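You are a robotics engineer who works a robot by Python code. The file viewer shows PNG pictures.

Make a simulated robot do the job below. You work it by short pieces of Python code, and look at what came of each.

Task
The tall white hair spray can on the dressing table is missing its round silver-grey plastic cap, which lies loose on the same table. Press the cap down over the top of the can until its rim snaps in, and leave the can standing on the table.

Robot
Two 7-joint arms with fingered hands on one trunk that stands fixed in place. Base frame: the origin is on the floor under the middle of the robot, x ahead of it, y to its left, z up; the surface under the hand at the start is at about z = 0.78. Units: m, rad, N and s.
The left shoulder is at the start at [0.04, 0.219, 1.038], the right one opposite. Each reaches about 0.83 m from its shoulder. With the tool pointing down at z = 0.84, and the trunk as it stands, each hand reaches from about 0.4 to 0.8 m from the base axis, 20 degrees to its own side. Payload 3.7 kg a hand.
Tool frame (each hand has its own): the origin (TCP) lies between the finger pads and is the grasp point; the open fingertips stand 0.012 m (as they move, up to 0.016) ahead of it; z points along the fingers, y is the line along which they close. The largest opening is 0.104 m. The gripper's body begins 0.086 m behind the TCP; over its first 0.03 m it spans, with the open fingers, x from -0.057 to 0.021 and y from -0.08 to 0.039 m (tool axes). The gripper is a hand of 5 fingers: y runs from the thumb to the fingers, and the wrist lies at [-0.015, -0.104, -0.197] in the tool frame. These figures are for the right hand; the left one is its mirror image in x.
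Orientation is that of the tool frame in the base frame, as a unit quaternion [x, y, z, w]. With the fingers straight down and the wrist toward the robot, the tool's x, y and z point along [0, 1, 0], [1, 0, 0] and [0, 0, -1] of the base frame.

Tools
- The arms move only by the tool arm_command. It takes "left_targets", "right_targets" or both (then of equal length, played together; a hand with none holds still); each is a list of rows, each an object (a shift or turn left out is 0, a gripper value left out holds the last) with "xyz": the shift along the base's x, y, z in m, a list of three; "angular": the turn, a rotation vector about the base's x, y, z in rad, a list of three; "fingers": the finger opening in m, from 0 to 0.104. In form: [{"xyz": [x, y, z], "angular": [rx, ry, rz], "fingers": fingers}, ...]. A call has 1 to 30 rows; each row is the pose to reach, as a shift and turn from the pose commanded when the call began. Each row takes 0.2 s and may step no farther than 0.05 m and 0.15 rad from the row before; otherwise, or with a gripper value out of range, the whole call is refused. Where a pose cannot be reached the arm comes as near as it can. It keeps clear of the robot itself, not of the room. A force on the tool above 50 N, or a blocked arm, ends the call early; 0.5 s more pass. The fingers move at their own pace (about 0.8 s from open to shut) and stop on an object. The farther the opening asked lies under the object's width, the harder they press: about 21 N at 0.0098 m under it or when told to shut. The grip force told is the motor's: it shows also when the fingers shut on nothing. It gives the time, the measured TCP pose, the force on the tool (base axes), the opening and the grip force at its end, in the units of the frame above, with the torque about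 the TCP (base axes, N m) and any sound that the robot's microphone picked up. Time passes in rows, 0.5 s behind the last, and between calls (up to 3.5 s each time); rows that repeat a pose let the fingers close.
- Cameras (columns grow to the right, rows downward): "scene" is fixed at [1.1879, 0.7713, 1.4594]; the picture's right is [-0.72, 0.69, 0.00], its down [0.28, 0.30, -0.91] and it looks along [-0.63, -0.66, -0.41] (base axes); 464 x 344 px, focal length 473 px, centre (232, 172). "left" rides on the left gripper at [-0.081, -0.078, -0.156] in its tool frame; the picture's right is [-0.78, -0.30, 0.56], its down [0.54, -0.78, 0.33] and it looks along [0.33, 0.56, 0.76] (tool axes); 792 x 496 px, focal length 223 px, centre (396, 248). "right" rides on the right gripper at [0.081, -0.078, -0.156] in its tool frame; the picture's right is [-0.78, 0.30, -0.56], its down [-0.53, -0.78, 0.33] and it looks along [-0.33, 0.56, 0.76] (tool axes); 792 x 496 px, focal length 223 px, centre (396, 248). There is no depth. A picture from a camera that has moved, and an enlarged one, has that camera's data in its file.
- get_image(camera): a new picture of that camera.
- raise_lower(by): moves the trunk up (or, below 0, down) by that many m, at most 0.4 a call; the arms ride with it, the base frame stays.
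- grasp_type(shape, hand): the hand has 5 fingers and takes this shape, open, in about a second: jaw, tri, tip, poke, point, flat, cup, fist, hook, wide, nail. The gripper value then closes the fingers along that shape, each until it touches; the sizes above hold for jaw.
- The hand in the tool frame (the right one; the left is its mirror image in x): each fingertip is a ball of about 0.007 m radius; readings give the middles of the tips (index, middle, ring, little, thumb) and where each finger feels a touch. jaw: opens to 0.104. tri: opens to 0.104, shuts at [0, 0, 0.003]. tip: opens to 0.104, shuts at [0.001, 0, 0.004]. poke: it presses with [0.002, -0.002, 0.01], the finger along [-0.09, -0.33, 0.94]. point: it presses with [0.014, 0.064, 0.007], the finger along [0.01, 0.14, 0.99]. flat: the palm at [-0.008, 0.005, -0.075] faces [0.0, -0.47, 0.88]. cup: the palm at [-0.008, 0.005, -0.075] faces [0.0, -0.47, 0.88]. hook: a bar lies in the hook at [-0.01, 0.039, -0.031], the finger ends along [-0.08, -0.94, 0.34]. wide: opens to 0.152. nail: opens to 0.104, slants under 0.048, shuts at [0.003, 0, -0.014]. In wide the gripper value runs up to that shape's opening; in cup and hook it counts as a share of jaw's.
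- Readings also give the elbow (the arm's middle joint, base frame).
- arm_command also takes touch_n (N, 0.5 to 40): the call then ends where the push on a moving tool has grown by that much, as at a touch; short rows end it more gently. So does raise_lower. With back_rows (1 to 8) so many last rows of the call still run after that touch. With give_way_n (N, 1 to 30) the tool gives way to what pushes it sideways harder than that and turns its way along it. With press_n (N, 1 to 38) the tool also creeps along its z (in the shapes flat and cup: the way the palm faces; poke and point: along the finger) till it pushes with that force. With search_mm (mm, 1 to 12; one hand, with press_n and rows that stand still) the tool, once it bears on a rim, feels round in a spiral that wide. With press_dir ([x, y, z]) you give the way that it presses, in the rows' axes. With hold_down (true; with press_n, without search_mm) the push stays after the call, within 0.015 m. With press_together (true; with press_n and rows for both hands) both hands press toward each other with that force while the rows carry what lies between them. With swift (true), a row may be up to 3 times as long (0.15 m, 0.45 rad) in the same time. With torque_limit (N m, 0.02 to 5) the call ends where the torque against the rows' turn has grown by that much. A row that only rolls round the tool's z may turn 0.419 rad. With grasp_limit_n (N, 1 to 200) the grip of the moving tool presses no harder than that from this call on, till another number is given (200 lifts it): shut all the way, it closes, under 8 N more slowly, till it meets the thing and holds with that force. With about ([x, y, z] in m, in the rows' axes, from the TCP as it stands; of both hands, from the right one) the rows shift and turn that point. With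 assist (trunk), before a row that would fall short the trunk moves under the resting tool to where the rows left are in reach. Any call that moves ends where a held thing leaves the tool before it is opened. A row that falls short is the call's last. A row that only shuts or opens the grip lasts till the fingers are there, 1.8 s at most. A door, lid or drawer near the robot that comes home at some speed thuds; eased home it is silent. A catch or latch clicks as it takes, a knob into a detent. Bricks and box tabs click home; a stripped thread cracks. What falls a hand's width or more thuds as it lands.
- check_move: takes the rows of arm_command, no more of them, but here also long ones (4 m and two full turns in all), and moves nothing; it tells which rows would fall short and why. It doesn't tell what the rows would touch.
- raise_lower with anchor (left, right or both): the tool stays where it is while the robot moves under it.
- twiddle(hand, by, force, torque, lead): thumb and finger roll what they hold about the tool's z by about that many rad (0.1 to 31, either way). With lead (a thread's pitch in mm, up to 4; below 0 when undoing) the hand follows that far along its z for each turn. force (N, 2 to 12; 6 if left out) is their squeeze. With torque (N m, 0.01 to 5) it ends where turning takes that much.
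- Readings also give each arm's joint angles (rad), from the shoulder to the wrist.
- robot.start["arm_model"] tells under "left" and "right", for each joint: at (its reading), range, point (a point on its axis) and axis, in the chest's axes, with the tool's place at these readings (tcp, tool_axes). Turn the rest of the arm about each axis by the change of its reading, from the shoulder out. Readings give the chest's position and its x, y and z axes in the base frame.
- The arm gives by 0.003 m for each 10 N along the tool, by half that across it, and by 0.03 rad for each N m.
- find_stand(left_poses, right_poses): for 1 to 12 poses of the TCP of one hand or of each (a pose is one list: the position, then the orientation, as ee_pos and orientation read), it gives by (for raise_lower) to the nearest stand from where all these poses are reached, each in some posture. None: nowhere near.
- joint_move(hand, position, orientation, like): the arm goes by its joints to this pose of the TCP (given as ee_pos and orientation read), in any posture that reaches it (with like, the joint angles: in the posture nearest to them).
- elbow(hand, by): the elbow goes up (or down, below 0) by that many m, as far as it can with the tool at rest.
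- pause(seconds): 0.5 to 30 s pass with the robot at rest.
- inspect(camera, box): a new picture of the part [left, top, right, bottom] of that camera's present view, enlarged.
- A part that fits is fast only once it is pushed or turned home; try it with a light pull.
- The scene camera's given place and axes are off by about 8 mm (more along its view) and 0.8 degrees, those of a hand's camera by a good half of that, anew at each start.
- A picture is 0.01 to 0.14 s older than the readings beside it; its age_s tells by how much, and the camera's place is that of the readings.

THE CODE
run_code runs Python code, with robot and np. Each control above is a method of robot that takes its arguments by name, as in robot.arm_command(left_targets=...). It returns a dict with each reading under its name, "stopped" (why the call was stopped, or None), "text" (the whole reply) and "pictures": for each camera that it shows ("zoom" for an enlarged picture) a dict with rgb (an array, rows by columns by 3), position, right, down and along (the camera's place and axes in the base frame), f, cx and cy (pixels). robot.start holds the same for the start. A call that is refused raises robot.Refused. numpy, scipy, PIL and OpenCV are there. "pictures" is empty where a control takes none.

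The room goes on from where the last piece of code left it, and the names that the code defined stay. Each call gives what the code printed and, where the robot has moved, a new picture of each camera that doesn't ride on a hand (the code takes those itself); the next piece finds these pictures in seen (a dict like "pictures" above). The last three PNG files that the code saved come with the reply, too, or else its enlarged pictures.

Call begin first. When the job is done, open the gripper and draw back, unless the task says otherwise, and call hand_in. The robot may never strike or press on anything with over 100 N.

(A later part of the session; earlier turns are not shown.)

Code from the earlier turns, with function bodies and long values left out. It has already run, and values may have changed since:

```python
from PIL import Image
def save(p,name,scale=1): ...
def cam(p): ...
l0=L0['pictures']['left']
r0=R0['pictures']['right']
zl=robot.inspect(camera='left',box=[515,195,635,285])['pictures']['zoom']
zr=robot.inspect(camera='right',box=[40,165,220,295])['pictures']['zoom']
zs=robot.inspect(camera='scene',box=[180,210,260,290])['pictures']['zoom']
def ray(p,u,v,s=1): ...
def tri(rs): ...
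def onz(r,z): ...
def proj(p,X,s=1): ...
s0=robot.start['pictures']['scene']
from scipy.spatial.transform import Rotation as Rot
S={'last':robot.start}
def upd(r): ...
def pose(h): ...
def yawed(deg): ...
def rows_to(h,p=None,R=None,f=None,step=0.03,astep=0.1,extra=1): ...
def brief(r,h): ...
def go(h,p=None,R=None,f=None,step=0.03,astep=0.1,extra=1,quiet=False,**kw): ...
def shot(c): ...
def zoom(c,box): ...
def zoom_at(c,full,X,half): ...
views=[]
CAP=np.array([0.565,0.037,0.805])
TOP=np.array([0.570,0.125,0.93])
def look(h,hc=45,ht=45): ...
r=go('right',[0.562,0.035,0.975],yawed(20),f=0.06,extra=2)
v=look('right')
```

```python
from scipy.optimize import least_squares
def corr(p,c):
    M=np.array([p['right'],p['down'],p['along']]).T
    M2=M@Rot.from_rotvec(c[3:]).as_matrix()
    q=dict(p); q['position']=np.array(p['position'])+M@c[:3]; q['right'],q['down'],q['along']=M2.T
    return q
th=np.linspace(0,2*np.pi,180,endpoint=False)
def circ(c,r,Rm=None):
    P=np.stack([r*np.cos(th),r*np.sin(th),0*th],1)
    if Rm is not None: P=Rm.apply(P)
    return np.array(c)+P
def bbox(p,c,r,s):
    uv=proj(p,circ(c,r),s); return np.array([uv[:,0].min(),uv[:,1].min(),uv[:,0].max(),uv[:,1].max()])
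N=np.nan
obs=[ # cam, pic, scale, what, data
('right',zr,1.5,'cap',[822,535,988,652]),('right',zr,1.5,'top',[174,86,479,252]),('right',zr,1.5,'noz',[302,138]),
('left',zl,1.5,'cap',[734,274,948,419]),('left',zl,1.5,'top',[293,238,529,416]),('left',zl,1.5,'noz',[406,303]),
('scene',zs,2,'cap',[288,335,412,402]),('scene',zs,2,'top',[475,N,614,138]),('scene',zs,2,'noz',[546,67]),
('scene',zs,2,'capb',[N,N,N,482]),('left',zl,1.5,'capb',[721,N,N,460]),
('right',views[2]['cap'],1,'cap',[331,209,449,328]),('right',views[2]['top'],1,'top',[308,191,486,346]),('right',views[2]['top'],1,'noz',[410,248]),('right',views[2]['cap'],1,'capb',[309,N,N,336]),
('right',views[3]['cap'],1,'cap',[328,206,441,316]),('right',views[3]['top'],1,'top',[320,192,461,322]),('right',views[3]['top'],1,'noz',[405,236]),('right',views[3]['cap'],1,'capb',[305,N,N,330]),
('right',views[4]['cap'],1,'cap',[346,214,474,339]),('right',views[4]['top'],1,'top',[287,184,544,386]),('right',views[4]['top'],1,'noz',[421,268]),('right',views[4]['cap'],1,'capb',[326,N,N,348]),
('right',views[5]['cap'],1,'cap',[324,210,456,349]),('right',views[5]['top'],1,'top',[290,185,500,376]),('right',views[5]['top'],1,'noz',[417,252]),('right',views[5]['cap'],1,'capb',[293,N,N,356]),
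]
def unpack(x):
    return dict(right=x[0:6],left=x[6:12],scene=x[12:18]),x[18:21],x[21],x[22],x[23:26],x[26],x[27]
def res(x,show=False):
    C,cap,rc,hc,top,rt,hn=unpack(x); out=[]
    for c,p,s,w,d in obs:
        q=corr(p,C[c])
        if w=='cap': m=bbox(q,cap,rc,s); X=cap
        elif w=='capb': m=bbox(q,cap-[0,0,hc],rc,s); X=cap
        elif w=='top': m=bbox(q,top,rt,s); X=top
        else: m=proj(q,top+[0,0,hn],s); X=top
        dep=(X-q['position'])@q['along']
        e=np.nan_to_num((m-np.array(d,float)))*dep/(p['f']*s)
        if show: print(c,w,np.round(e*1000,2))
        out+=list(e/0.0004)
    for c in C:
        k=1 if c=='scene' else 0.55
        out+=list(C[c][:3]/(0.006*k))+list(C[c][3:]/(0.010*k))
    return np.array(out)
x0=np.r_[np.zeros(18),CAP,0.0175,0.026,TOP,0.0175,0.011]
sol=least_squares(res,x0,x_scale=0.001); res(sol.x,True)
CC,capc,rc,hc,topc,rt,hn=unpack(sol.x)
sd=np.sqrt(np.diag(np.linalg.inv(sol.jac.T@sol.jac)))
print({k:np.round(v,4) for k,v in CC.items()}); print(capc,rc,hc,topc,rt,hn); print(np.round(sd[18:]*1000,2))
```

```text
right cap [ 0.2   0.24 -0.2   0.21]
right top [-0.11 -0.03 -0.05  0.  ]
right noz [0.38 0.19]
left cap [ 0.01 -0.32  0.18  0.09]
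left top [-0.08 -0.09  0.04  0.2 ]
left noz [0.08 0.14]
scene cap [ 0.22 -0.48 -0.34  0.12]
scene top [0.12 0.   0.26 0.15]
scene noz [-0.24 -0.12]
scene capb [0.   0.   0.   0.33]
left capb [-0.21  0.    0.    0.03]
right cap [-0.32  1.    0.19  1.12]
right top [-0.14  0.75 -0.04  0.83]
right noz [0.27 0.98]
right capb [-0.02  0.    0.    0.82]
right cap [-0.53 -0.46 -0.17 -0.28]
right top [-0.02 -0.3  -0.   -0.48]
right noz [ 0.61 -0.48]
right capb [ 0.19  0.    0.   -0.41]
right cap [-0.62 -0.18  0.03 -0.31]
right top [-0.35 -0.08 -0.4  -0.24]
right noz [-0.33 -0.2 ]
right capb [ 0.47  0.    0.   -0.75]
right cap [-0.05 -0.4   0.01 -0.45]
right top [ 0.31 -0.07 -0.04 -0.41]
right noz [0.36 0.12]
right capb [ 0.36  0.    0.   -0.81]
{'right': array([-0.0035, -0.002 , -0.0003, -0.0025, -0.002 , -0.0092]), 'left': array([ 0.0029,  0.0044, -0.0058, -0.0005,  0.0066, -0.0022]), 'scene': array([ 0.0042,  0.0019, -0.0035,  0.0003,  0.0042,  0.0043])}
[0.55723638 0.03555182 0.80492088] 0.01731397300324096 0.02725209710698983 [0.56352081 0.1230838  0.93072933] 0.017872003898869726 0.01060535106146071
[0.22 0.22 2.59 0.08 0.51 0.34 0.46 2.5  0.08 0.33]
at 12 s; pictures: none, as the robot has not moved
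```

```python
CAP=capc.copy(); TOP=topc.copy()
print(robot.check_move(right_targets=rows_to('right',[CAP[0],CAP[1],0.798],yawed(20)))['text'])
r=go('right',[CAP[0],CAP[1],0.855],yawed(20),step=0.02,extra=2,touch_n=6)
print(r['right_fingertips'],r['right_joint angles'])
v=look('right',hc=70,ht=60)
from PIL import ImageDraw
def overlay(p,c,items,name,s=1):
    im=Image.fromarray(np.asarray(p['rgb']).astype(np.uint8)); im=im.resize((int(im.width*s),int(im.height*s)),Image.LANCZOS)
    d=ImageDraw.Draw(im); q=corr(p,CC[c])
    for P,col in items:
        for u,w in np.atleast_2d(proj(q,P,s)): d.ellipse([u-.8,w-.8,u+.8,w+.8],fill=col)
    im.save(name)
def tips(h):
    p,Rm=pose(h); return p+Rm.apply(np.array(S['last'][h+'_fingertips']))
its=[(circ(CAP,rc)[::4],'red'),(circ(TOP,rt)[::4],'red'),(tips('right'),'cyan')]
overlay(v['cap'],'right',its,'a.png'); overlay(v['top'],'right',its,'b.png'); save(v['full'],'c.png',1.5)
```

```text
every row is in reach
right fingertips at the last pose, as now bent (base frame): [[0.589, 0.056, 0.794], [0.596, 0.04, 0.794], [0.56, 0.01, 0.853], [0.563, -0.001, 0.86], [0.523, 0.022, 0.795]]
t 17.1 stopped None
   right ee_pos [0.5587, 0.0348, 0.854]
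   right orientation [0.573, 0.82, -0.001, 0.003]
   right contact_force [-0.6, -0.2, 1.0]
   right ft_torque [0.04, -0.03, 0.01]
   right gripper_width 0.0596
   right gripper_force 0.1
[[0.0093, 0.0365, 0.0042], [-0.009, 0.0372, 0.0048], [-0.0247, -0.0072, -0.0553], [-0.0362, -0.0086, -0.0627], [-0.0004, -0.038, 0.0034]] [1.6, 0.276, -1.564, 1.52, -2.075, 1.201, -2.152]
at 17 s; pictures: scene, a.png, b.png, c.png
```

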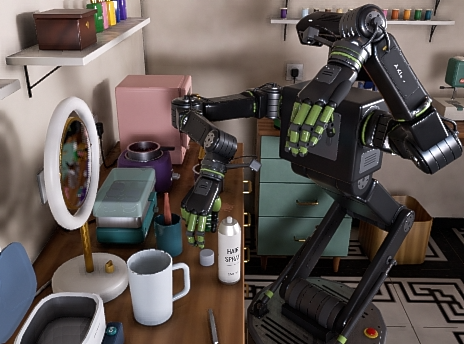

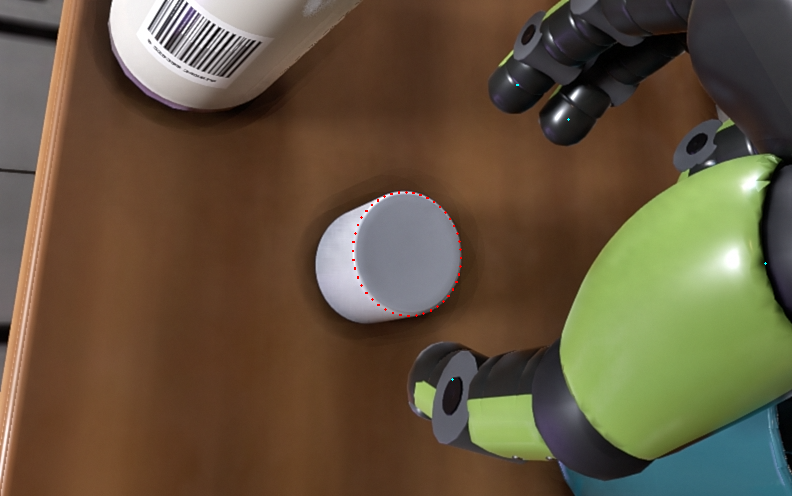

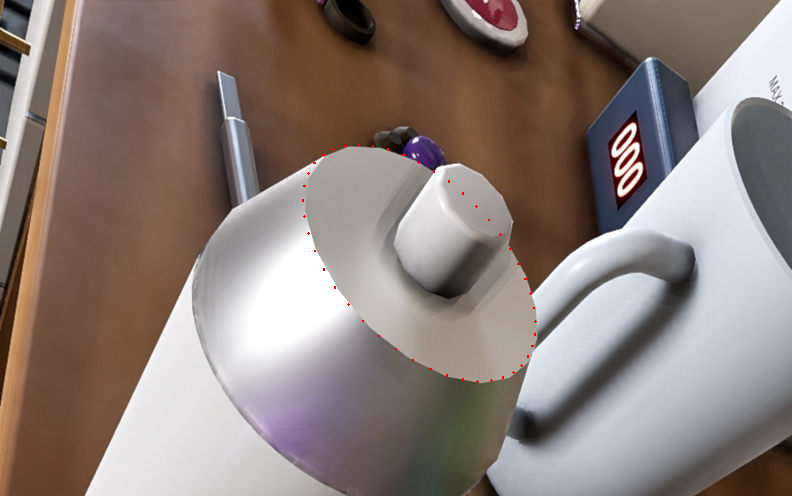

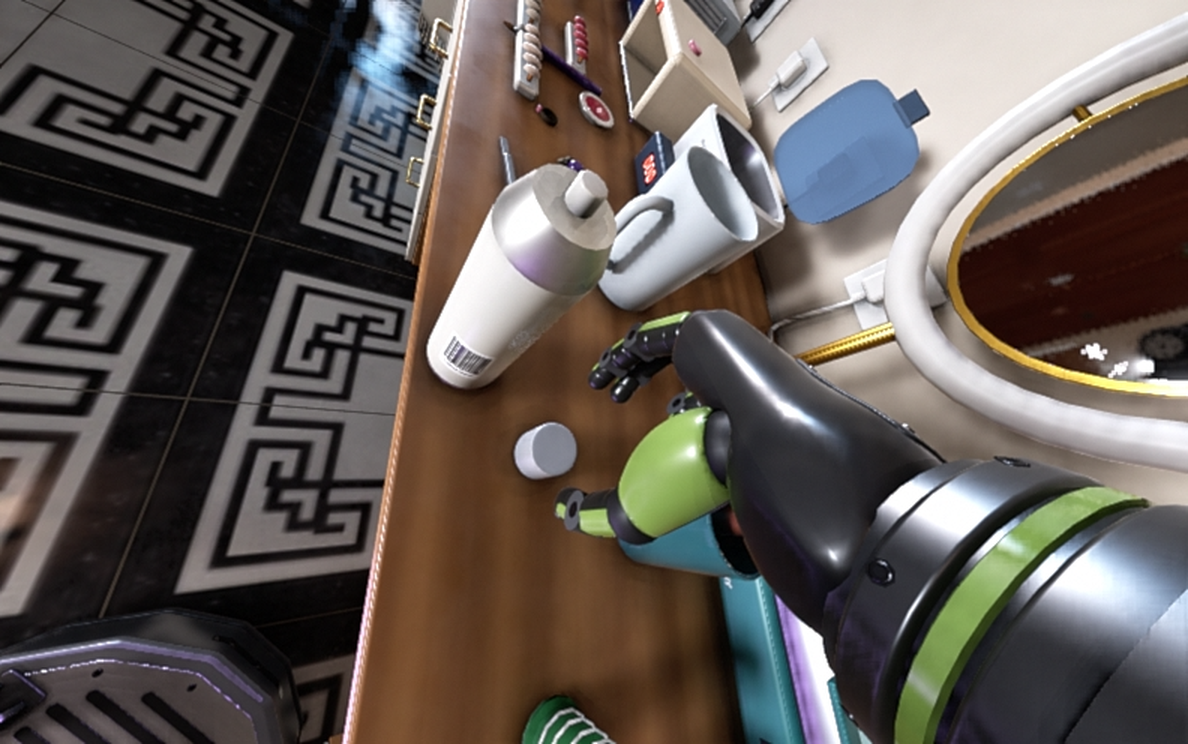

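```python
r=go('right',[CAP[0]-0.0005,CAP[1],0.7985],yawed(20),step=0.01,extra=2,touch_n=5)
print(r['text'])
v=look('right',hc=70,ht=60)
its=[(circ(CAP,rc)[::4],'red'),(circ(CAP-[0,0,hc],rc)[::4],'yellow'),(tips('right'),'cyan')]
overlay(v['cap'],'right',its,'a.png'); save(v['full'],'c.png',1.5)
zs2=zoom('scene',[150,200,250,290]); overlay(zs2,'scene',its,'b.png',2)
print(tips('right'))
```

```text
t 19.9 stopped None
   right ee_pos [0.5555, 0.0369, 0.7987]
   right orientation [0.572, 0.82, -0.001, -0.002]
   right contact_force [0.2, 0.0, -0.4]
   right ft_torque [-0.02, -0.02, 0.02]
   right gripper_width 0.0596
   right gripper_force 0.0
t: 19.9
left_ee_pos: [0.513, 0.2906, 1.159]
left_orientation: [0.706, 0.708, -0.001, 0.0]
left_contact_force: [0.5, -0.7, -0.5]
left_mean force: [0.1, -0.01, -0.28]
left_ft_torque: [-0.02, 0.0, 0.0]
left_gripper_width: 0.1035
left_gripper_force: 0.1
left_shape: jaw
left_fingertips: [[-0.0058, 0.0576, 0.0029], [0.0106, 0.0586, 0.0038], [0.0277, 0.0597, 0.0006], [0.0432, 0.0563, -0.0188], [0.0005, -0.0593, 0.0019]]
left_joint angles: [1.852, 0.717, -0.836, 1.395, 1.187, -1.981, 0.496]
left_elbow: [0.2755, 0.4158, 1.1202]
right_ee_pos: [0.5555, 0.0369, 0.7987]
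right_orientation: [0.572, 0.82, -0.001, -0.002]
right_contact_force: [0.2, 0.0, -0.4]
right_mean force: [0.36, -0.04, -0.12]
right_ft_torque: [-0.02, -0.02, 0.02]
right_gripper_width: 0.0596
right_gripper_force: 0.0
right_shape: tri
right_fingertips: [[0.0093, 0.0365, 0.0042], [-0.009, 0.0372, 0.0048], [-0.0247, -0.0072, -0.0553], [-0.0362, -0.0086, -0.0627], [-0.0004, -0.038, 0.0034]]
right_joint angles: [1.511, 0.274, -1.62, 1.518, -2.169, 1.127, -2.101]
right_elbow: [0.3493, -0.2889, 1.0179]
right joints allow a turn about the tool's z of: [1.745, -0.524]
trunk travel left (down, up): [-0.275, 0.196]
chest position: [0.0025, 0.0012, 1.0385]
chest axes: [[1.0, 0.0, -0.0023], [0.0, 1.0, -0.0012], [0.0023, 0.0012, 1.0]]
[[ 5.86523463e-01  5.82361655e-02  7.94376484e-01]
 [ 5.93497726e-01  4.13043114e-02  7.93734634e-01]
 [ 5.57518091e-01  1.11973502e-02  8.53974959e-01]
 [ 5.60208577e-01 -8.33539585e-05  8.61355812e-01]
 [ 5.19961549e-01  2.34031004e-02  7.95448505e-01]]
at 20 s; pictures: scene, a.png, c.png, b.png
```

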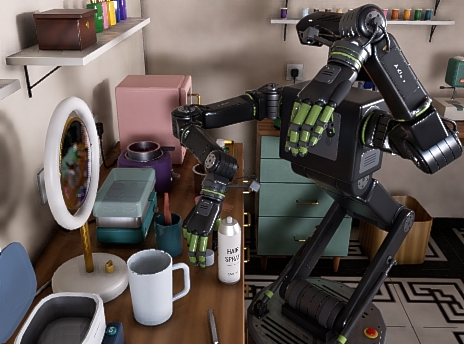

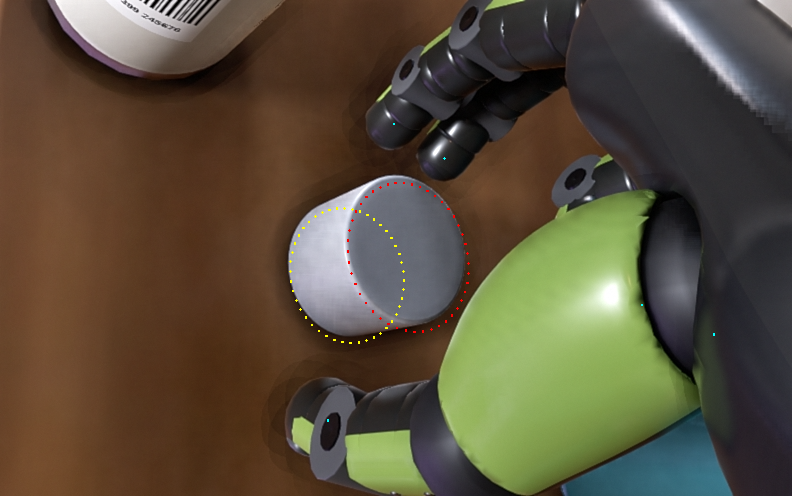

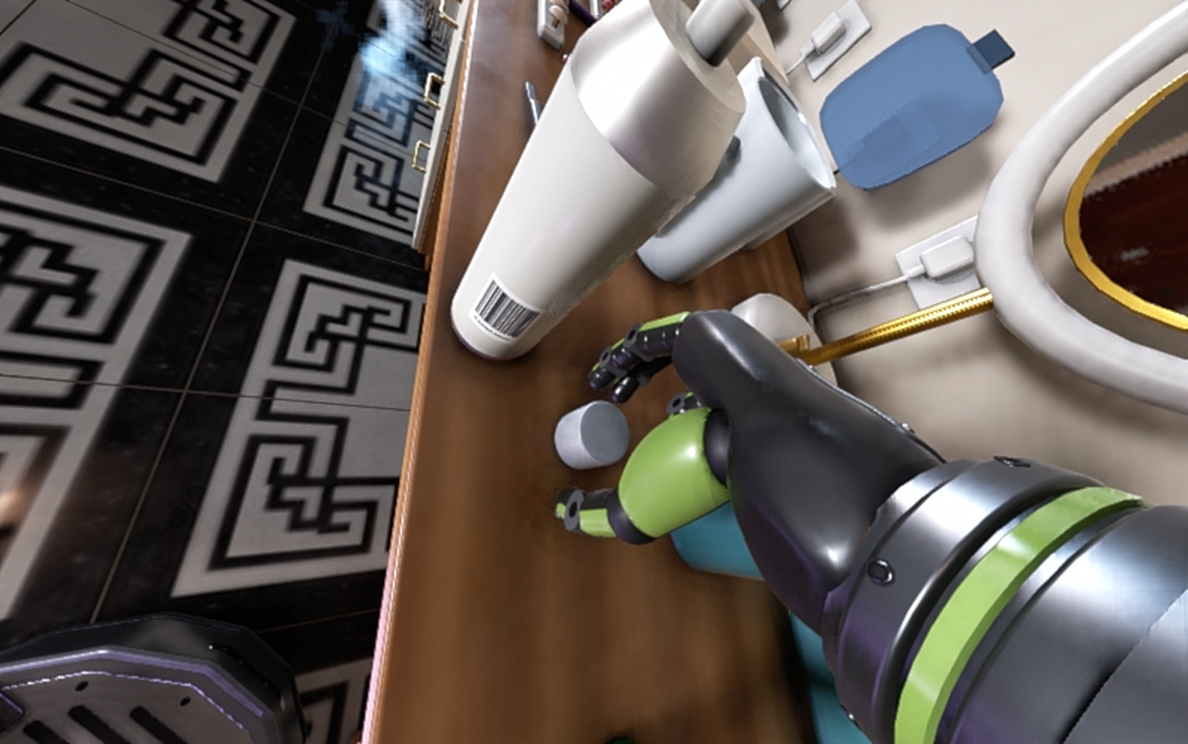

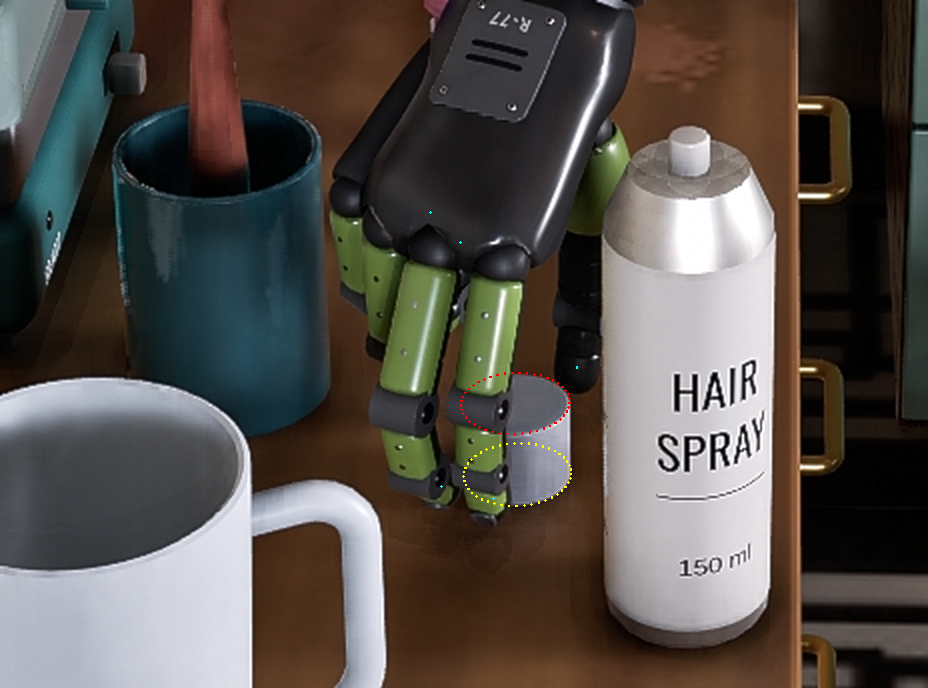

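```python
q=corr(v['cap'],CC['right'])
def f(x): return np.r_[bbox(q,x,rc,1)-[349,175,466,325], (bbox(q,x-[0,0,hc],rc,1)-[289,0,0,336])[[0,3]], (x[2]-0.805)*1000*1.0]
s=least_squares(f,CAP,x_scale=0.001); print(s.x,np.round(s.fun,1))
p,Rm=pose('right'); print('in tool',Rm.inv().apply(s.x-p))
```

```text
[0.55828155 0.0369156  0.80499801] [-2.   0.9  1.5 -0.9  0.7  0.1 -0. ]
in tool [-0.00093252  0.00259101 -0.00631024]
at 20 s; pictures: none, as the robot has not moved
```

```python
def rel(h,d=(0,0,0),a=(0,0,0),f=None,n=1,extra=1,quiet=False,**kw):
    rows=[]
    for i in list(range(1,n+1))+[n]*extra:
        row={'xyz':(np.array(d,float)*i/n).tolist(),'angular':(np.array(a,float)*i/n).tolist()}
        if f is not None: row['fingers']=f
        rows.append(row)
    r=upd(robot.arm_command(**{h+'_targets':rows},**kw))
    if not quiet: brief(r,h)
    return r
rel('right',[0.0022,-0.0002,0],f=0.046,extra=2)
r=rel('right',f=0.0,extra=4,grasp_limit_n=6)
print(r['text'])
v=look('right',hc=50,ht=60)
save(v['cap'],'a.png',1.5)
zs2=zoom('scene',[170,220,240,280]); save(zs2,'b.png',2)
```

```text
t 21.0 stopped None
   right ee_pos [0.5583, 0.0352, 0.7974]
   right orientation [0.572, 0.82, -0.001, -0.002]
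   right contact_force [-0.1, -1.3, -0.3]
   right ft_torque [-0.01, 0.02, -0.03]
   right gripper_width 0.0449
   right gripper_force 0.0
t 23.1 stopped None
   right ee_pos [0.5584, 0.0352, 0.7975]
   right orientation [0.572, 0.82, -0.001, -0.002]
   right contact_force [0.8, -0.2, 0.0]
   right ft_torque [0.02, 0.03, 0.01]
   right gripper_width 0.0293
   right gripper_force 4.8
   right_touch [[0.0063, 0.0148, 0.0037], [-0.006, 0.017, 0.0036], None, None, [0.0, -0.0186, 0.0038]]
t: 23.1
left_ee_pos: [0.513, 0.2906, 1.159]
left_orientation: [0.706, 0.708, -0.001, 0.0]
left_contact_force: [0.7, 0.0, 1.2]
left_mean force: [-0.11, -0.07, 0.07]
left_ft_torque: [0.04, 0.02, 0.01]
left_gripper_width: 0.1035
left_gripper_force: 0.1
left_shape: jaw
left_fingertips: [[-0.0058, 0.0576, 0.0029], [0.0106, 0.0586, 0.0038], [0.0277, 0.0597, 0.0006], [0.0432, 0.0563, -0.0188], [0.0005, -0.0593, 0.0019]]
left_joint angles: [1.852, 0.717, -0.836, 1.395, 1.187, -1.981, 0.496]
left_elbow: [0.2755, 0.4158, 1.1202]
right_ee_pos: [0.5584, 0.0352, 0.7975]
right_orientation: [0.572, 0.82, -0.001, -0.002]
right_contact_force: [0.8, -0.2, 0.0]
right_mean force: [-0.08, -0.21, 0.13]
right_ft_torque: [0.02, 0.03, 0.01]
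right_gripper_width: 0.0293
right_gripper_force: 4.8
right_shape: tri
right_fingertips: [[0.0093, 0.0203, 0.0033], [-0.0094, 0.0211, 0.0034], [-0.0247, -0.0062, -0.0634], [-0.036, -0.0056, -0.0686], [0.0005, -0.0238, 0.0025]]
right_touch: [[0.0063, 0.0148, 0.0037], [-0.006, 0.017, 0.0036], -, -, [0.0, -0.0186, 0.0038]]
right_joint angles: [1.51, 0.272, -1.618, 1.508, -2.166, 1.122, -2.11]
right_elbow: [0.3512, -0.2857, 1.0217]
right joints allow a turn about the tool's z of: [1.745, -0.524]
trunk travel left (down, up): [-0.275, 0.196]
chest position: [0.0025, 0.0013, 1.0385]
chest axes: [[1.0, 0.0, -0.0023], [0.0, 1.0, -0.0012], [0.0023, 0.0012, 1.0]]
at 23 s; pictures: scene, a.png, b.png
```

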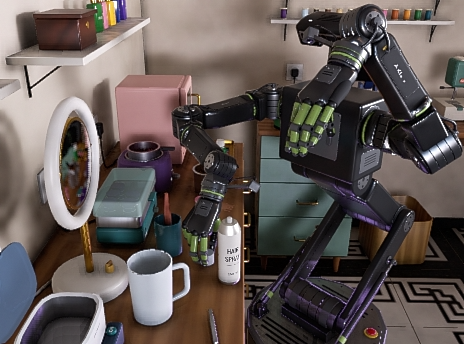

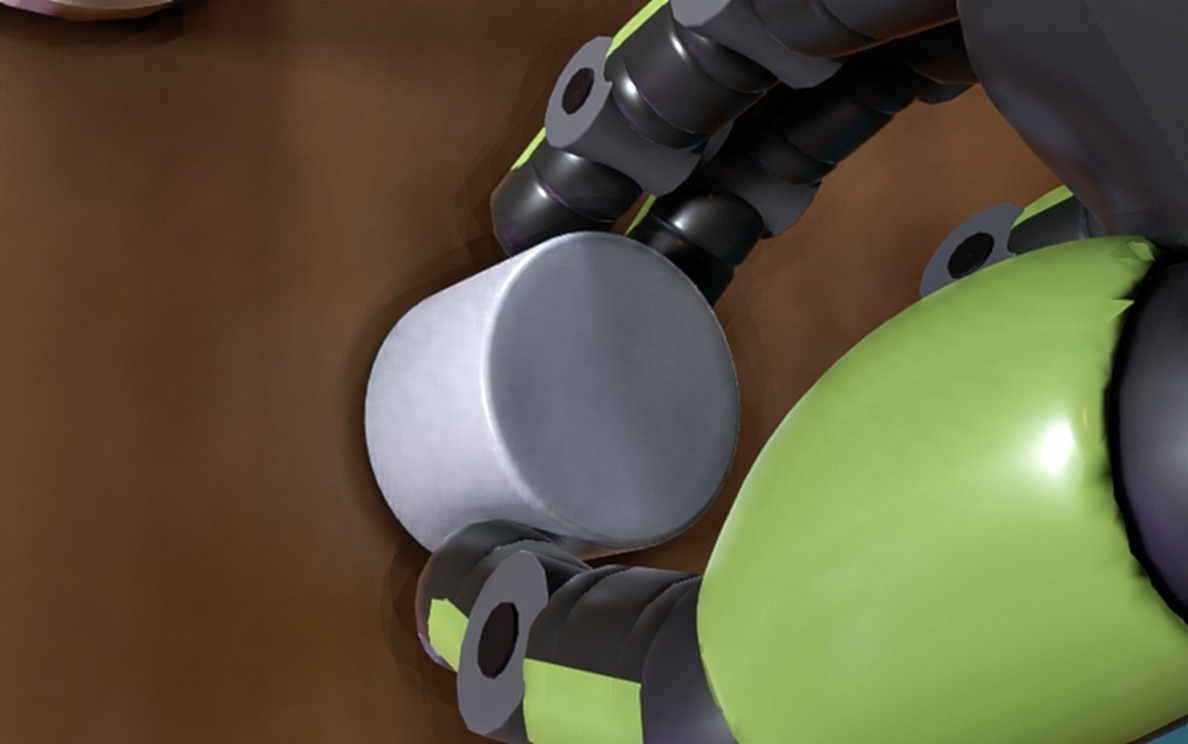

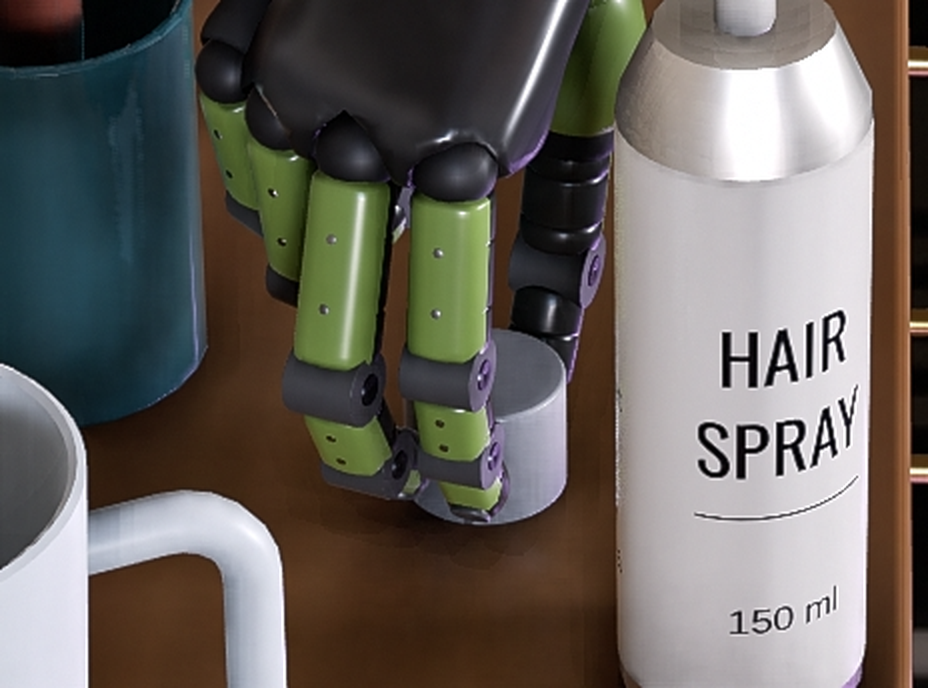

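```python
box_cap=[397-72,288-45,397+72,288+45]
g0=zoom('right',box_cap); pg0=pose('right')
r=rel('right',f=0.0,extra=3,grasp_limit_n=15); print(r['right_fingertips'])
g1=zoom('right',box_cap); pg1=pose('right')
r=rel('right',[0,0,0.04],n=4,extra=1); print(r['right_fingertips'])
g2=zoom('right',box_cap); pg2=pose('right')
save(g0,'a.png');save(g1,'b.png');save(g2,'c.png')
```

```text
t 24.0 stopped None
   right ee_pos [0.5584, 0.0351, 0.7974]
   right orientation [0.572, 0.82, -0.001, -0.002]
   right contact_force [-0.4, 0.1, 0.2]
   right ft_torque [0.02, -0.02, -0.01]
   right gripper_width 0.0288
   right gripper_force 14.2
   right_touch [[0.0066, 0.0148, 0.0051], [-0.0065, 0.0162, 0.0028], None, None, [0.0007, -0.0184, 0.003]]
[[0.0091, 0.019, 0.0039], [-0.0081, 0.0195, 0.0035], [-0.0248, -0.0037, -0.0651], [-0.0371, -0.0051, -0.0706], [0.0001, -0.0227, 0.0024]]
t 25.3 stopped None
   right ee_pos [0.5575, 0.0358, 0.8403]
   right orientation [0.572, 0.82, -0.001, -0.002]
   right contact_force [0.0, 0.1, 0.2]
   right ft_torque [-0.02, 0.0, -0.02]
   right gripper_width 0.0288
   right gripper_force 13.8
   right_touch [[0.0073, 0.0149, 0.0047], [-0.006, 0.0161, 0.0029], None, None, [0.0007, -0.0178, 0.0033]]
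[[0.0091, 0.019, 0.0039], [-0.0081, 0.0195, 0.0035], [-0.0248, -0.0037, -0.0651], [-0.0371, -0.0051, -0.0706], [0.0001, -0.0227, 0.0024]]
at 25 s; pictures: scene, a.png, b.png, c.png
```

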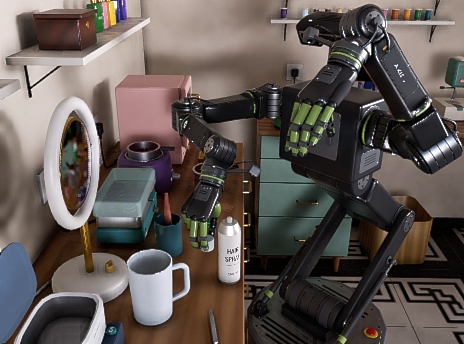

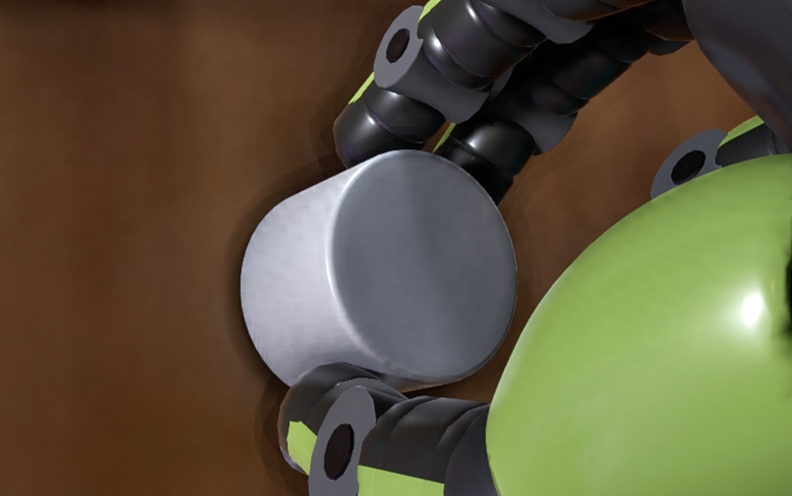

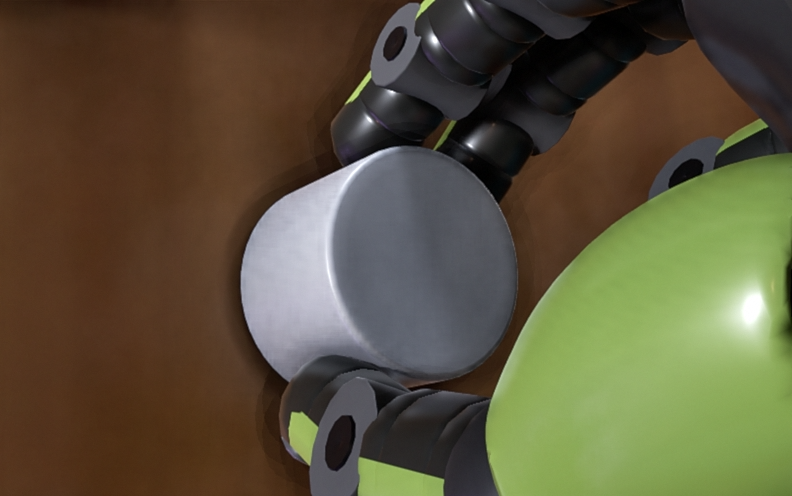

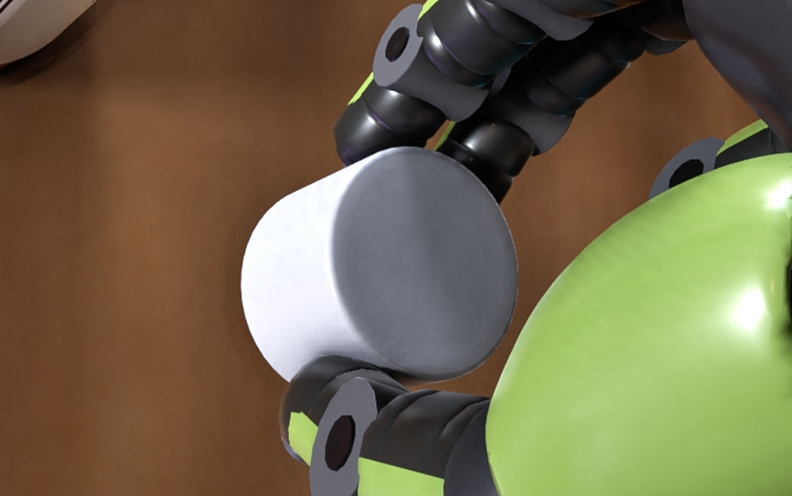

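```python
r=go('right',[0.557,0.036,0.995],yawed(20),step=0.02,extra=1)
def side(az,pitch=0):
    d=np.array([np.cos(np.radians(az)),np.sin(np.radians(az)),0]); x=np.array([0,0,-1.]); y=np.cross(d,x)
    Rm=Rot.from_matrix(np.array([x,y,d]).T)
    return Rot.from_rotvec(y*np.radians(pitch))*Rm,d
for az in (-45,-60,-75):
    Rl,d=side(az)
    p1=np.array([0.48,0.30,1.02]); p2=np.r_[TOP[:2],0.875]-0.12*d; p3=np.r_[TOP[:2],0.875]
    p0,R0=pose('left'); a=(Rl*R0.inv()).as_rotvec()
    rows=[{'xyz':(p-p0).tolist(),'angular':a.tolist()} for p in (p1,p2,p3)]
    print(az,np.linalg.norm(a),robot.check_move(left_targets=rows)['text'])
```

```text
t 27.5 stopped None
   right ee_pos [0.5586, 0.0353, 0.9944]
   right orientation [0.576, 0.817, 0.002, -0.002]
   right contact_force [0.5, -0.4, 1.0]
   right ft_torque [0.04, 0.0, -0.01]
   right gripper_width 0.0288
   right gripper_force 14.0
   right_touch [[0.0074, 0.0152, 0.0047], [-0.0062, 0.0163, 0.0027], None, None, [0.0003, -0.0179, 0.003]]
-45 1.7160474949620563 left hand would fall short: row 2, 3 (row 2: joint 3, 7 at its end (1 is at the shoulder); short by 0.171 m and 0.0 rad; another posture of the arm reaches the last pose; with assist the robot looks for a place from which the rows are in reach)
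left fingertips at the last pose, as now bent (base frame): [[0.607, 0.161, 0.882], [0.608, 0.161, 0.865], [0.606, 0.164, 0.848], [0.59, 0.176, 0.833], [0.523, 0.079, 0.876]]
-60 1.6361589254455131 every row is in reach
left fingertips at the last pose, as now bent (base frame): [[0.615, 0.148, 0.882], [0.617, 0.148, 0.865], [0.615, 0.152, 0.848], [0.603, 0.167, 0.833], [0.513, 0.09, 0.876]]
-75 1.5862629854050165 every row is in reach
left fingertips at the last pose, as now bent (base frame): [[0.62, 0.134, 0.882], [0.622, 0.133, 0.865], [0.621, 0.137, 0.848], [0.614, 0.155, 0.833], [0.507, 0.104, 0.876]]
at 27 s; pictures: scene
```

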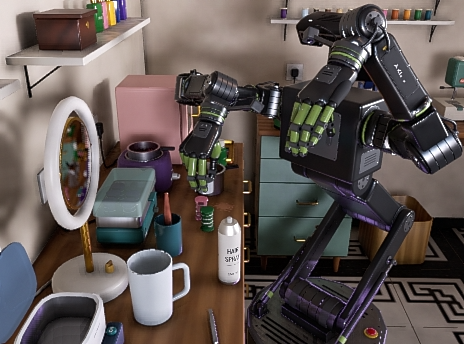

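```python
Rl,dl=side(-75)
r=go('left',[0.50,0.30,1.04],Rl,extra=0,touch_n=None) if False else go('left',[0.50,0.30,1.04],Rl,extra=0)
print([l for l in r['text'].split('\n') if 'reach' in l or 'left_joint' in l or 'left_elbow' in l])
p2=np.r_[TOP[:2],0.865]-0.12*dl
print(robot.check_move(left_targets=rows_to('left',p2,Rl))['text'])
```

```text
t 31.7 stopped None
   left ee_pos [0.4994, 0.2978, 1.0405]
   left orientation [0.431, 0.56, -0.43, 0.562]
   left contact_force [-0.7, -0.6, 0.6]
   left ft_torque [0.01, -0.03, 0.0]
   left gripper_width 0.1035
   left gripper_force 0.0
   right_touch [[0.0072, 0.0149, 0.0043], [-0.0065, 0.0161, 0.0029], None, None, [0.0009, -0.0177, 0.0041]]
['left_joint angles: [0.166, 1.143, 0.152, 1.89, 2.059, -0.581, 0.841]', 'left_elbow: [0.0817, 0.5124, 0.9141]']
every row is in reach
left fingertips at the last pose, as now bent (base frame): [[0.59, 0.252, 0.872], [0.591, 0.251, 0.855], [0.591, 0.255, 0.838], [0.583, 0.273, 0.823], [0.477, 0.223, 0.866]]
at 32 s; pictures: scene
```

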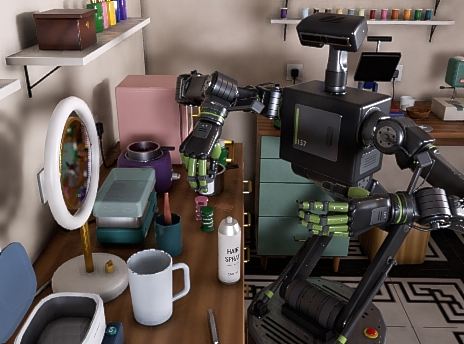

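```python
r=go('left',p2,Rl,step=0.025,extra=2)
print([l for l in r['text'].split('\n') if 'reach' in l or 'left_joint' in l or 'left_elbow' in l])
fl=shot('left'); save(fl,'a.png',1.5)
pr,Rr=pose('right')
zc=zoom_at('left',fl,pr-[0,0,0.005],40); save(zc,'b.png')
zt=zoom_at('left',fl,TOP,40); overlay(zt,'left',[(circ(TOP,rt)[::4],'red')],'c.png')
```

```text
t 34.4 stopped None
   left ee_pos [0.5318, 0.2411, 0.8666]
   left orientation [0.429, 0.562, -0.431, 0.56]
   left contact_force [0.8, 0.2, -0.4]
   left ft_torque [-0.01, 0.0, 0.01]
   left gripper_width 0.1035
   left gripper_force 0.0
   right_touch [[0.0062, 0.0153, 0.0038], [-0.0071, 0.0168, 0.0045], None, None, [0.001, -0.0174, 0.0025]]
['left_joint angles: [0.134, 0.728, -0.047, 1.719, 1.963, -0.565, 0.41]', 'left_elbow: [0.0924, 0.4294, 0.8053]']
at 34 s; pictures: scene, a.png, b.png, c.png
```

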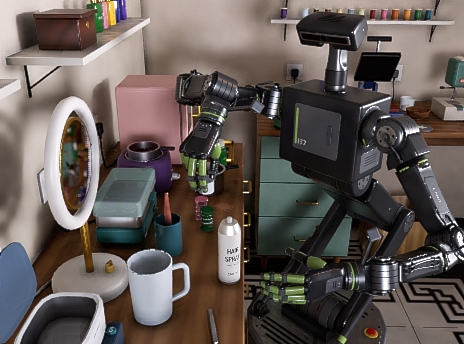

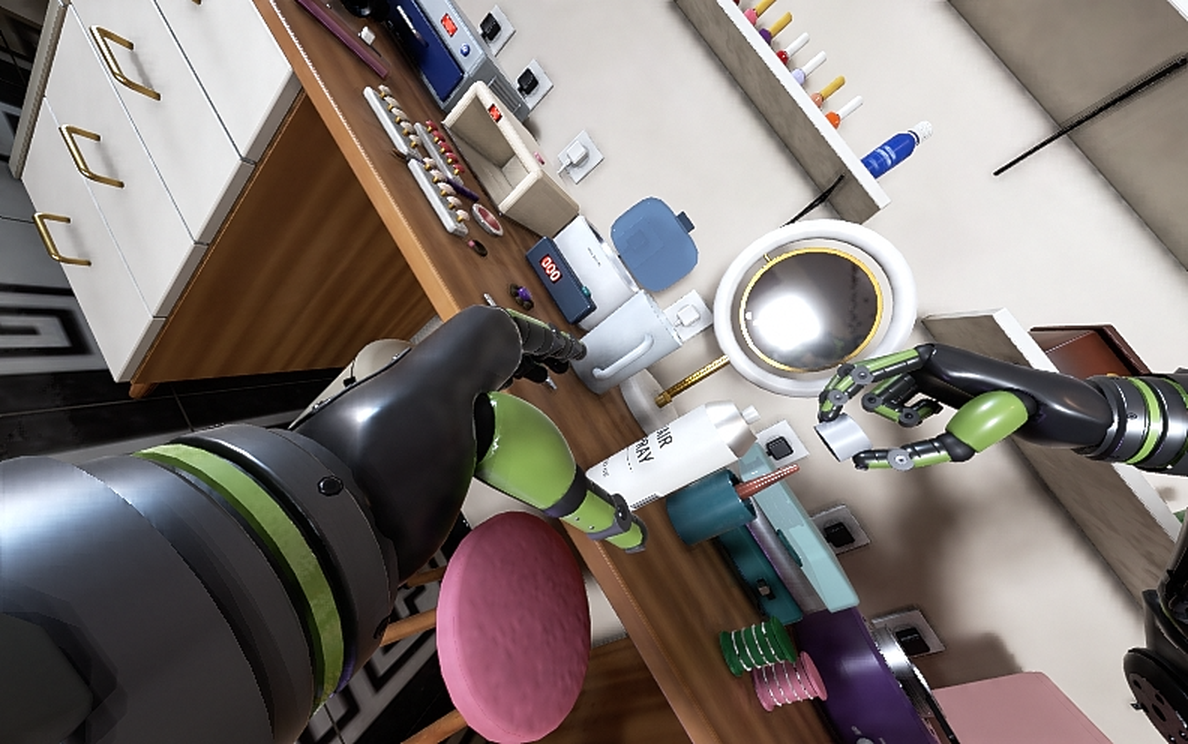

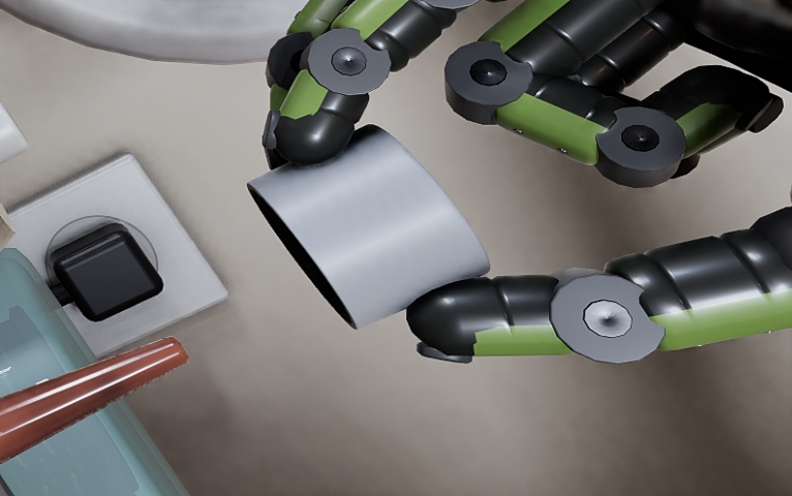

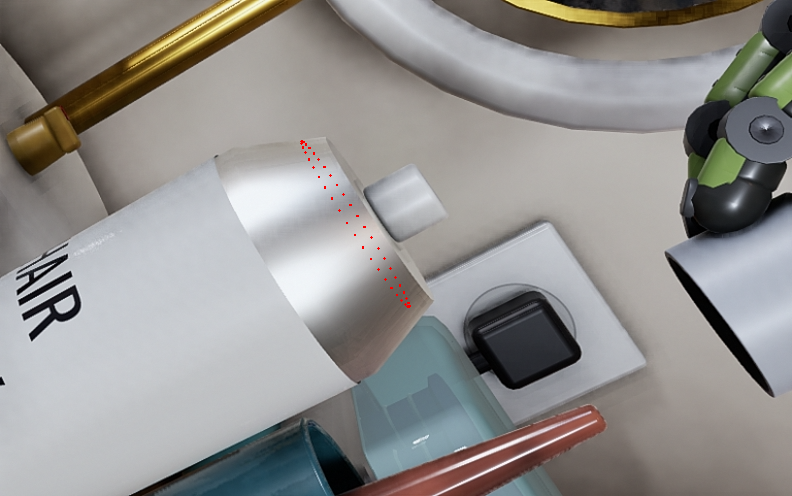

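```python
vl=[dict(full=fl,top=zt,cap=zc,pose=pose('left'),rpose=pose('right'))]
r=go('right',[0.558,0.05,1.09],yawed(20),extra=0,quiet=True)
r=go('right',[TOP[0],TOP[1],1.10],yawed(20),extra=1)
p3=np.r_[TOP[:2],0.865]
r=go('left',p3,Rl,step=0.02,extra=2,touch_n=4)
fl=shot('left'); save(fl,'a.png',1.5)
pr,Rr=pose('right')
zc=zoom_at('left',fl,pr-[0,0,0.01],45); save(zc,'b.png')
zt=zoom_at('left',fl,TOP,45); overlay(zt,'left',[(circ(TOP,rt)[::4],'red')],'c.png')
vl.append(dict(full=fl,top=zt,cap=zc,pose=pose('left'),rpose=pose('right')))
```

```text
t 37.3 stopped None
   right ee_pos [0.5642, 0.1215, 1.1007]
   right orientation [0.573, 0.82, -0.001, 0.002]
   right contact_force [-0.1, 0.1, 0.6]
   right ft_torque [-0.01, 0.0, -0.03]
   right gripper_width 0.028
   right gripper_force 10.3
   right_touch [[0.0071, 0.0149, 0.0045], [-0.0066, 0.0156, 0.0035], None, None, [0.0002, -0.0174, 0.0028]]
t 42.7 stopped None
   left ee_pos [0.5651, 0.121, 0.8635]
   left orientation [0.433, 0.563, -0.429, 0.559]
   left contact_force [0.0, -0.1, -0.4]
   left ft_torque [0.05, -0.01, -0.01]
   left gripper_width 0.1035
   left gripper_force 0.0
   right_touch [[0.0073, 0.015, 0.004], [-0.0073, 0.0158, 0.0044], None, None, [0.0005, -0.0175, 0.0029]]
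at 43 s; pictures: scene, a.png, b.png, c.png
```

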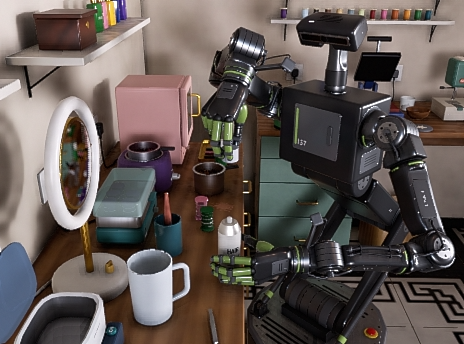

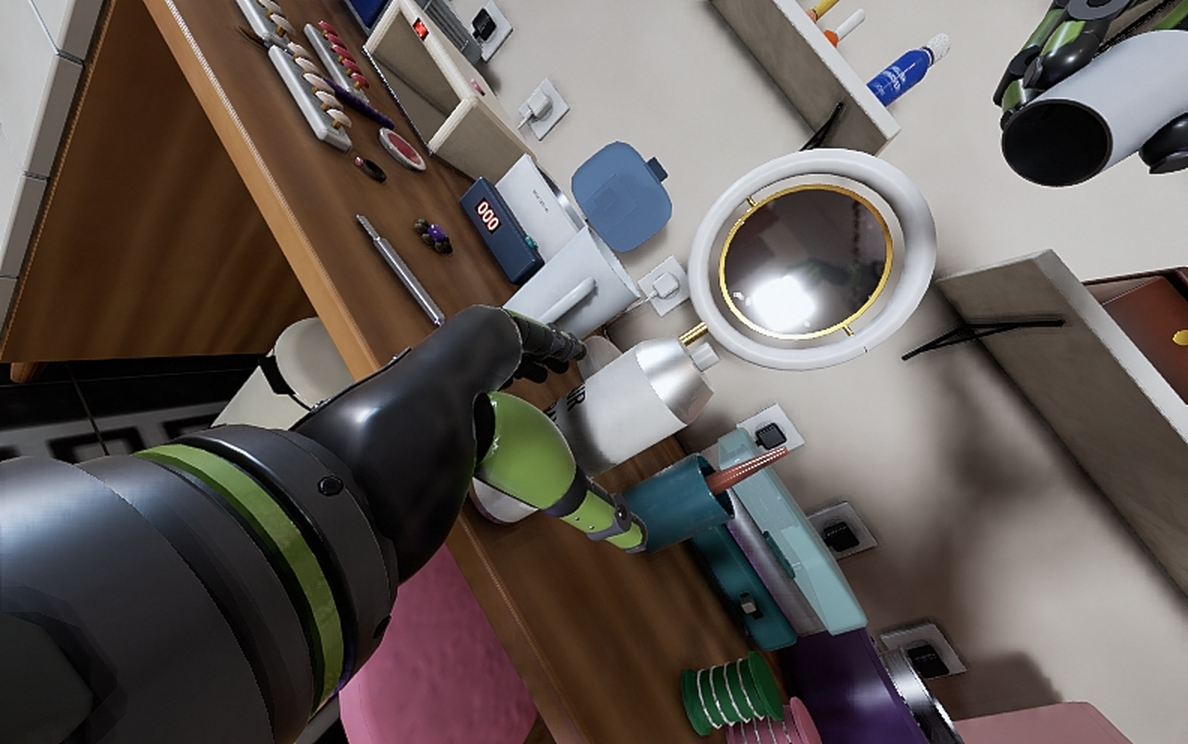

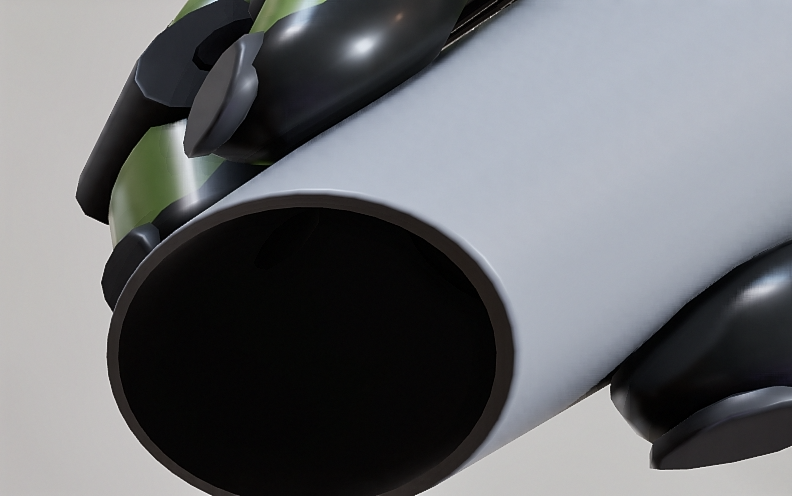

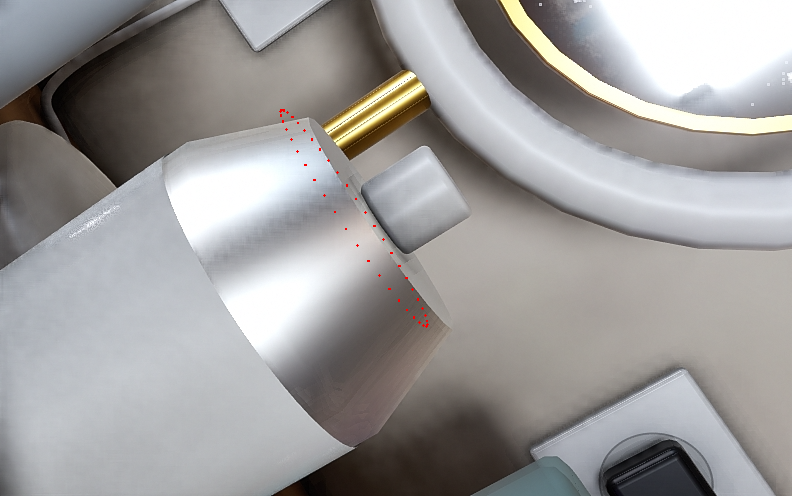

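```python
import cv2
def upright(p,c,X,half=0.04,ppm=10000,level=True):
    # virtual camera at the same place; picture plane vertical through X, facing the camera; 0.1 mm/px
    q=corr(p,CC[c]); o=q['position']; d=np.array(X)-o; d[2]=0; d/=np.linalg.norm(d)
    rt_=np.cross(d,[0,0,1.]); n=int(2*half*ppm)
    g=(np.arange(n)+0.5-n/2)/ppm
    P=np.array(X)+g[None,:,None]*rt_+g[:,None,None]*np.array([0,0,-1.])
    uv=(proj(q,P.reshape(-1,3)).reshape(n,n,2)-0.5).astype(np.float32)
    return cv2.remap(np.asarray(p['rgb']).astype(np.uint8),uv[...,0],uv[...,1],cv2.INTER_CUBIC),rt_
def three(X=None,half=0.04,tag=''):
    X=TOP+[0,0,0.012] if X is None else X
    out={}
    for c,h in (('left',70),('scene',29),('right',55)):
        full=shot(c); z=zoom_at(c,corr(full,CC[c])|{'rgb':full['rgb']},X,h)
        out[c]=z
    a,ra=upright(out['left'],'left',X,half); b,rb=upright(out['scene'],'scene',X,half)
    out['ua']=a; out['ub']=b; out['ra']=ra; out['rb']=rb; out['rpose']=pose('right'); out['lpose']=pose('left')
    Image.fromarray(a).save('a.png'); Image.fromarray(b).save('b.png'); save(out['right'],'c.png',1.5)
    print('left right-dir',np.round(ra,3),'scene right-dir',np.round(rb,3))
    return out
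r=go('right',[TOP[0],TOP[1],1.0],yawed(20),step=0.02,extra=1,quiet=True)
r=go('right',[TOP[0],TOP[1],0.969],yawed(20),step=0.008,extra=2,touch_n=3)
o1=three()
```

```text
t 46.6 stopped None
   right ee_pos [0.5633, 0.1234, 0.9678]
   right orientation [0.576, 0.817, -0.002, -0.002]
   right contact_force [-0.2, -0.3, 0.4]
   right ft_torque [-0.02, 0.01, 0.01]
   right gripper_width 0.0266
   right gripper_force 10.4
   right_touch [[0.0062, 0.0152, 0.0042], [-0.0058, 0.0163, 0.0032], None, None, [-0.0006, -0.0188, 0.0027]]
left right-dir [-0.725 -0.689  0.   ] scene right-dir [-0.723  0.69   0.   ]
at 47 s; pictures: scene, a.png, b.png, c.png
```

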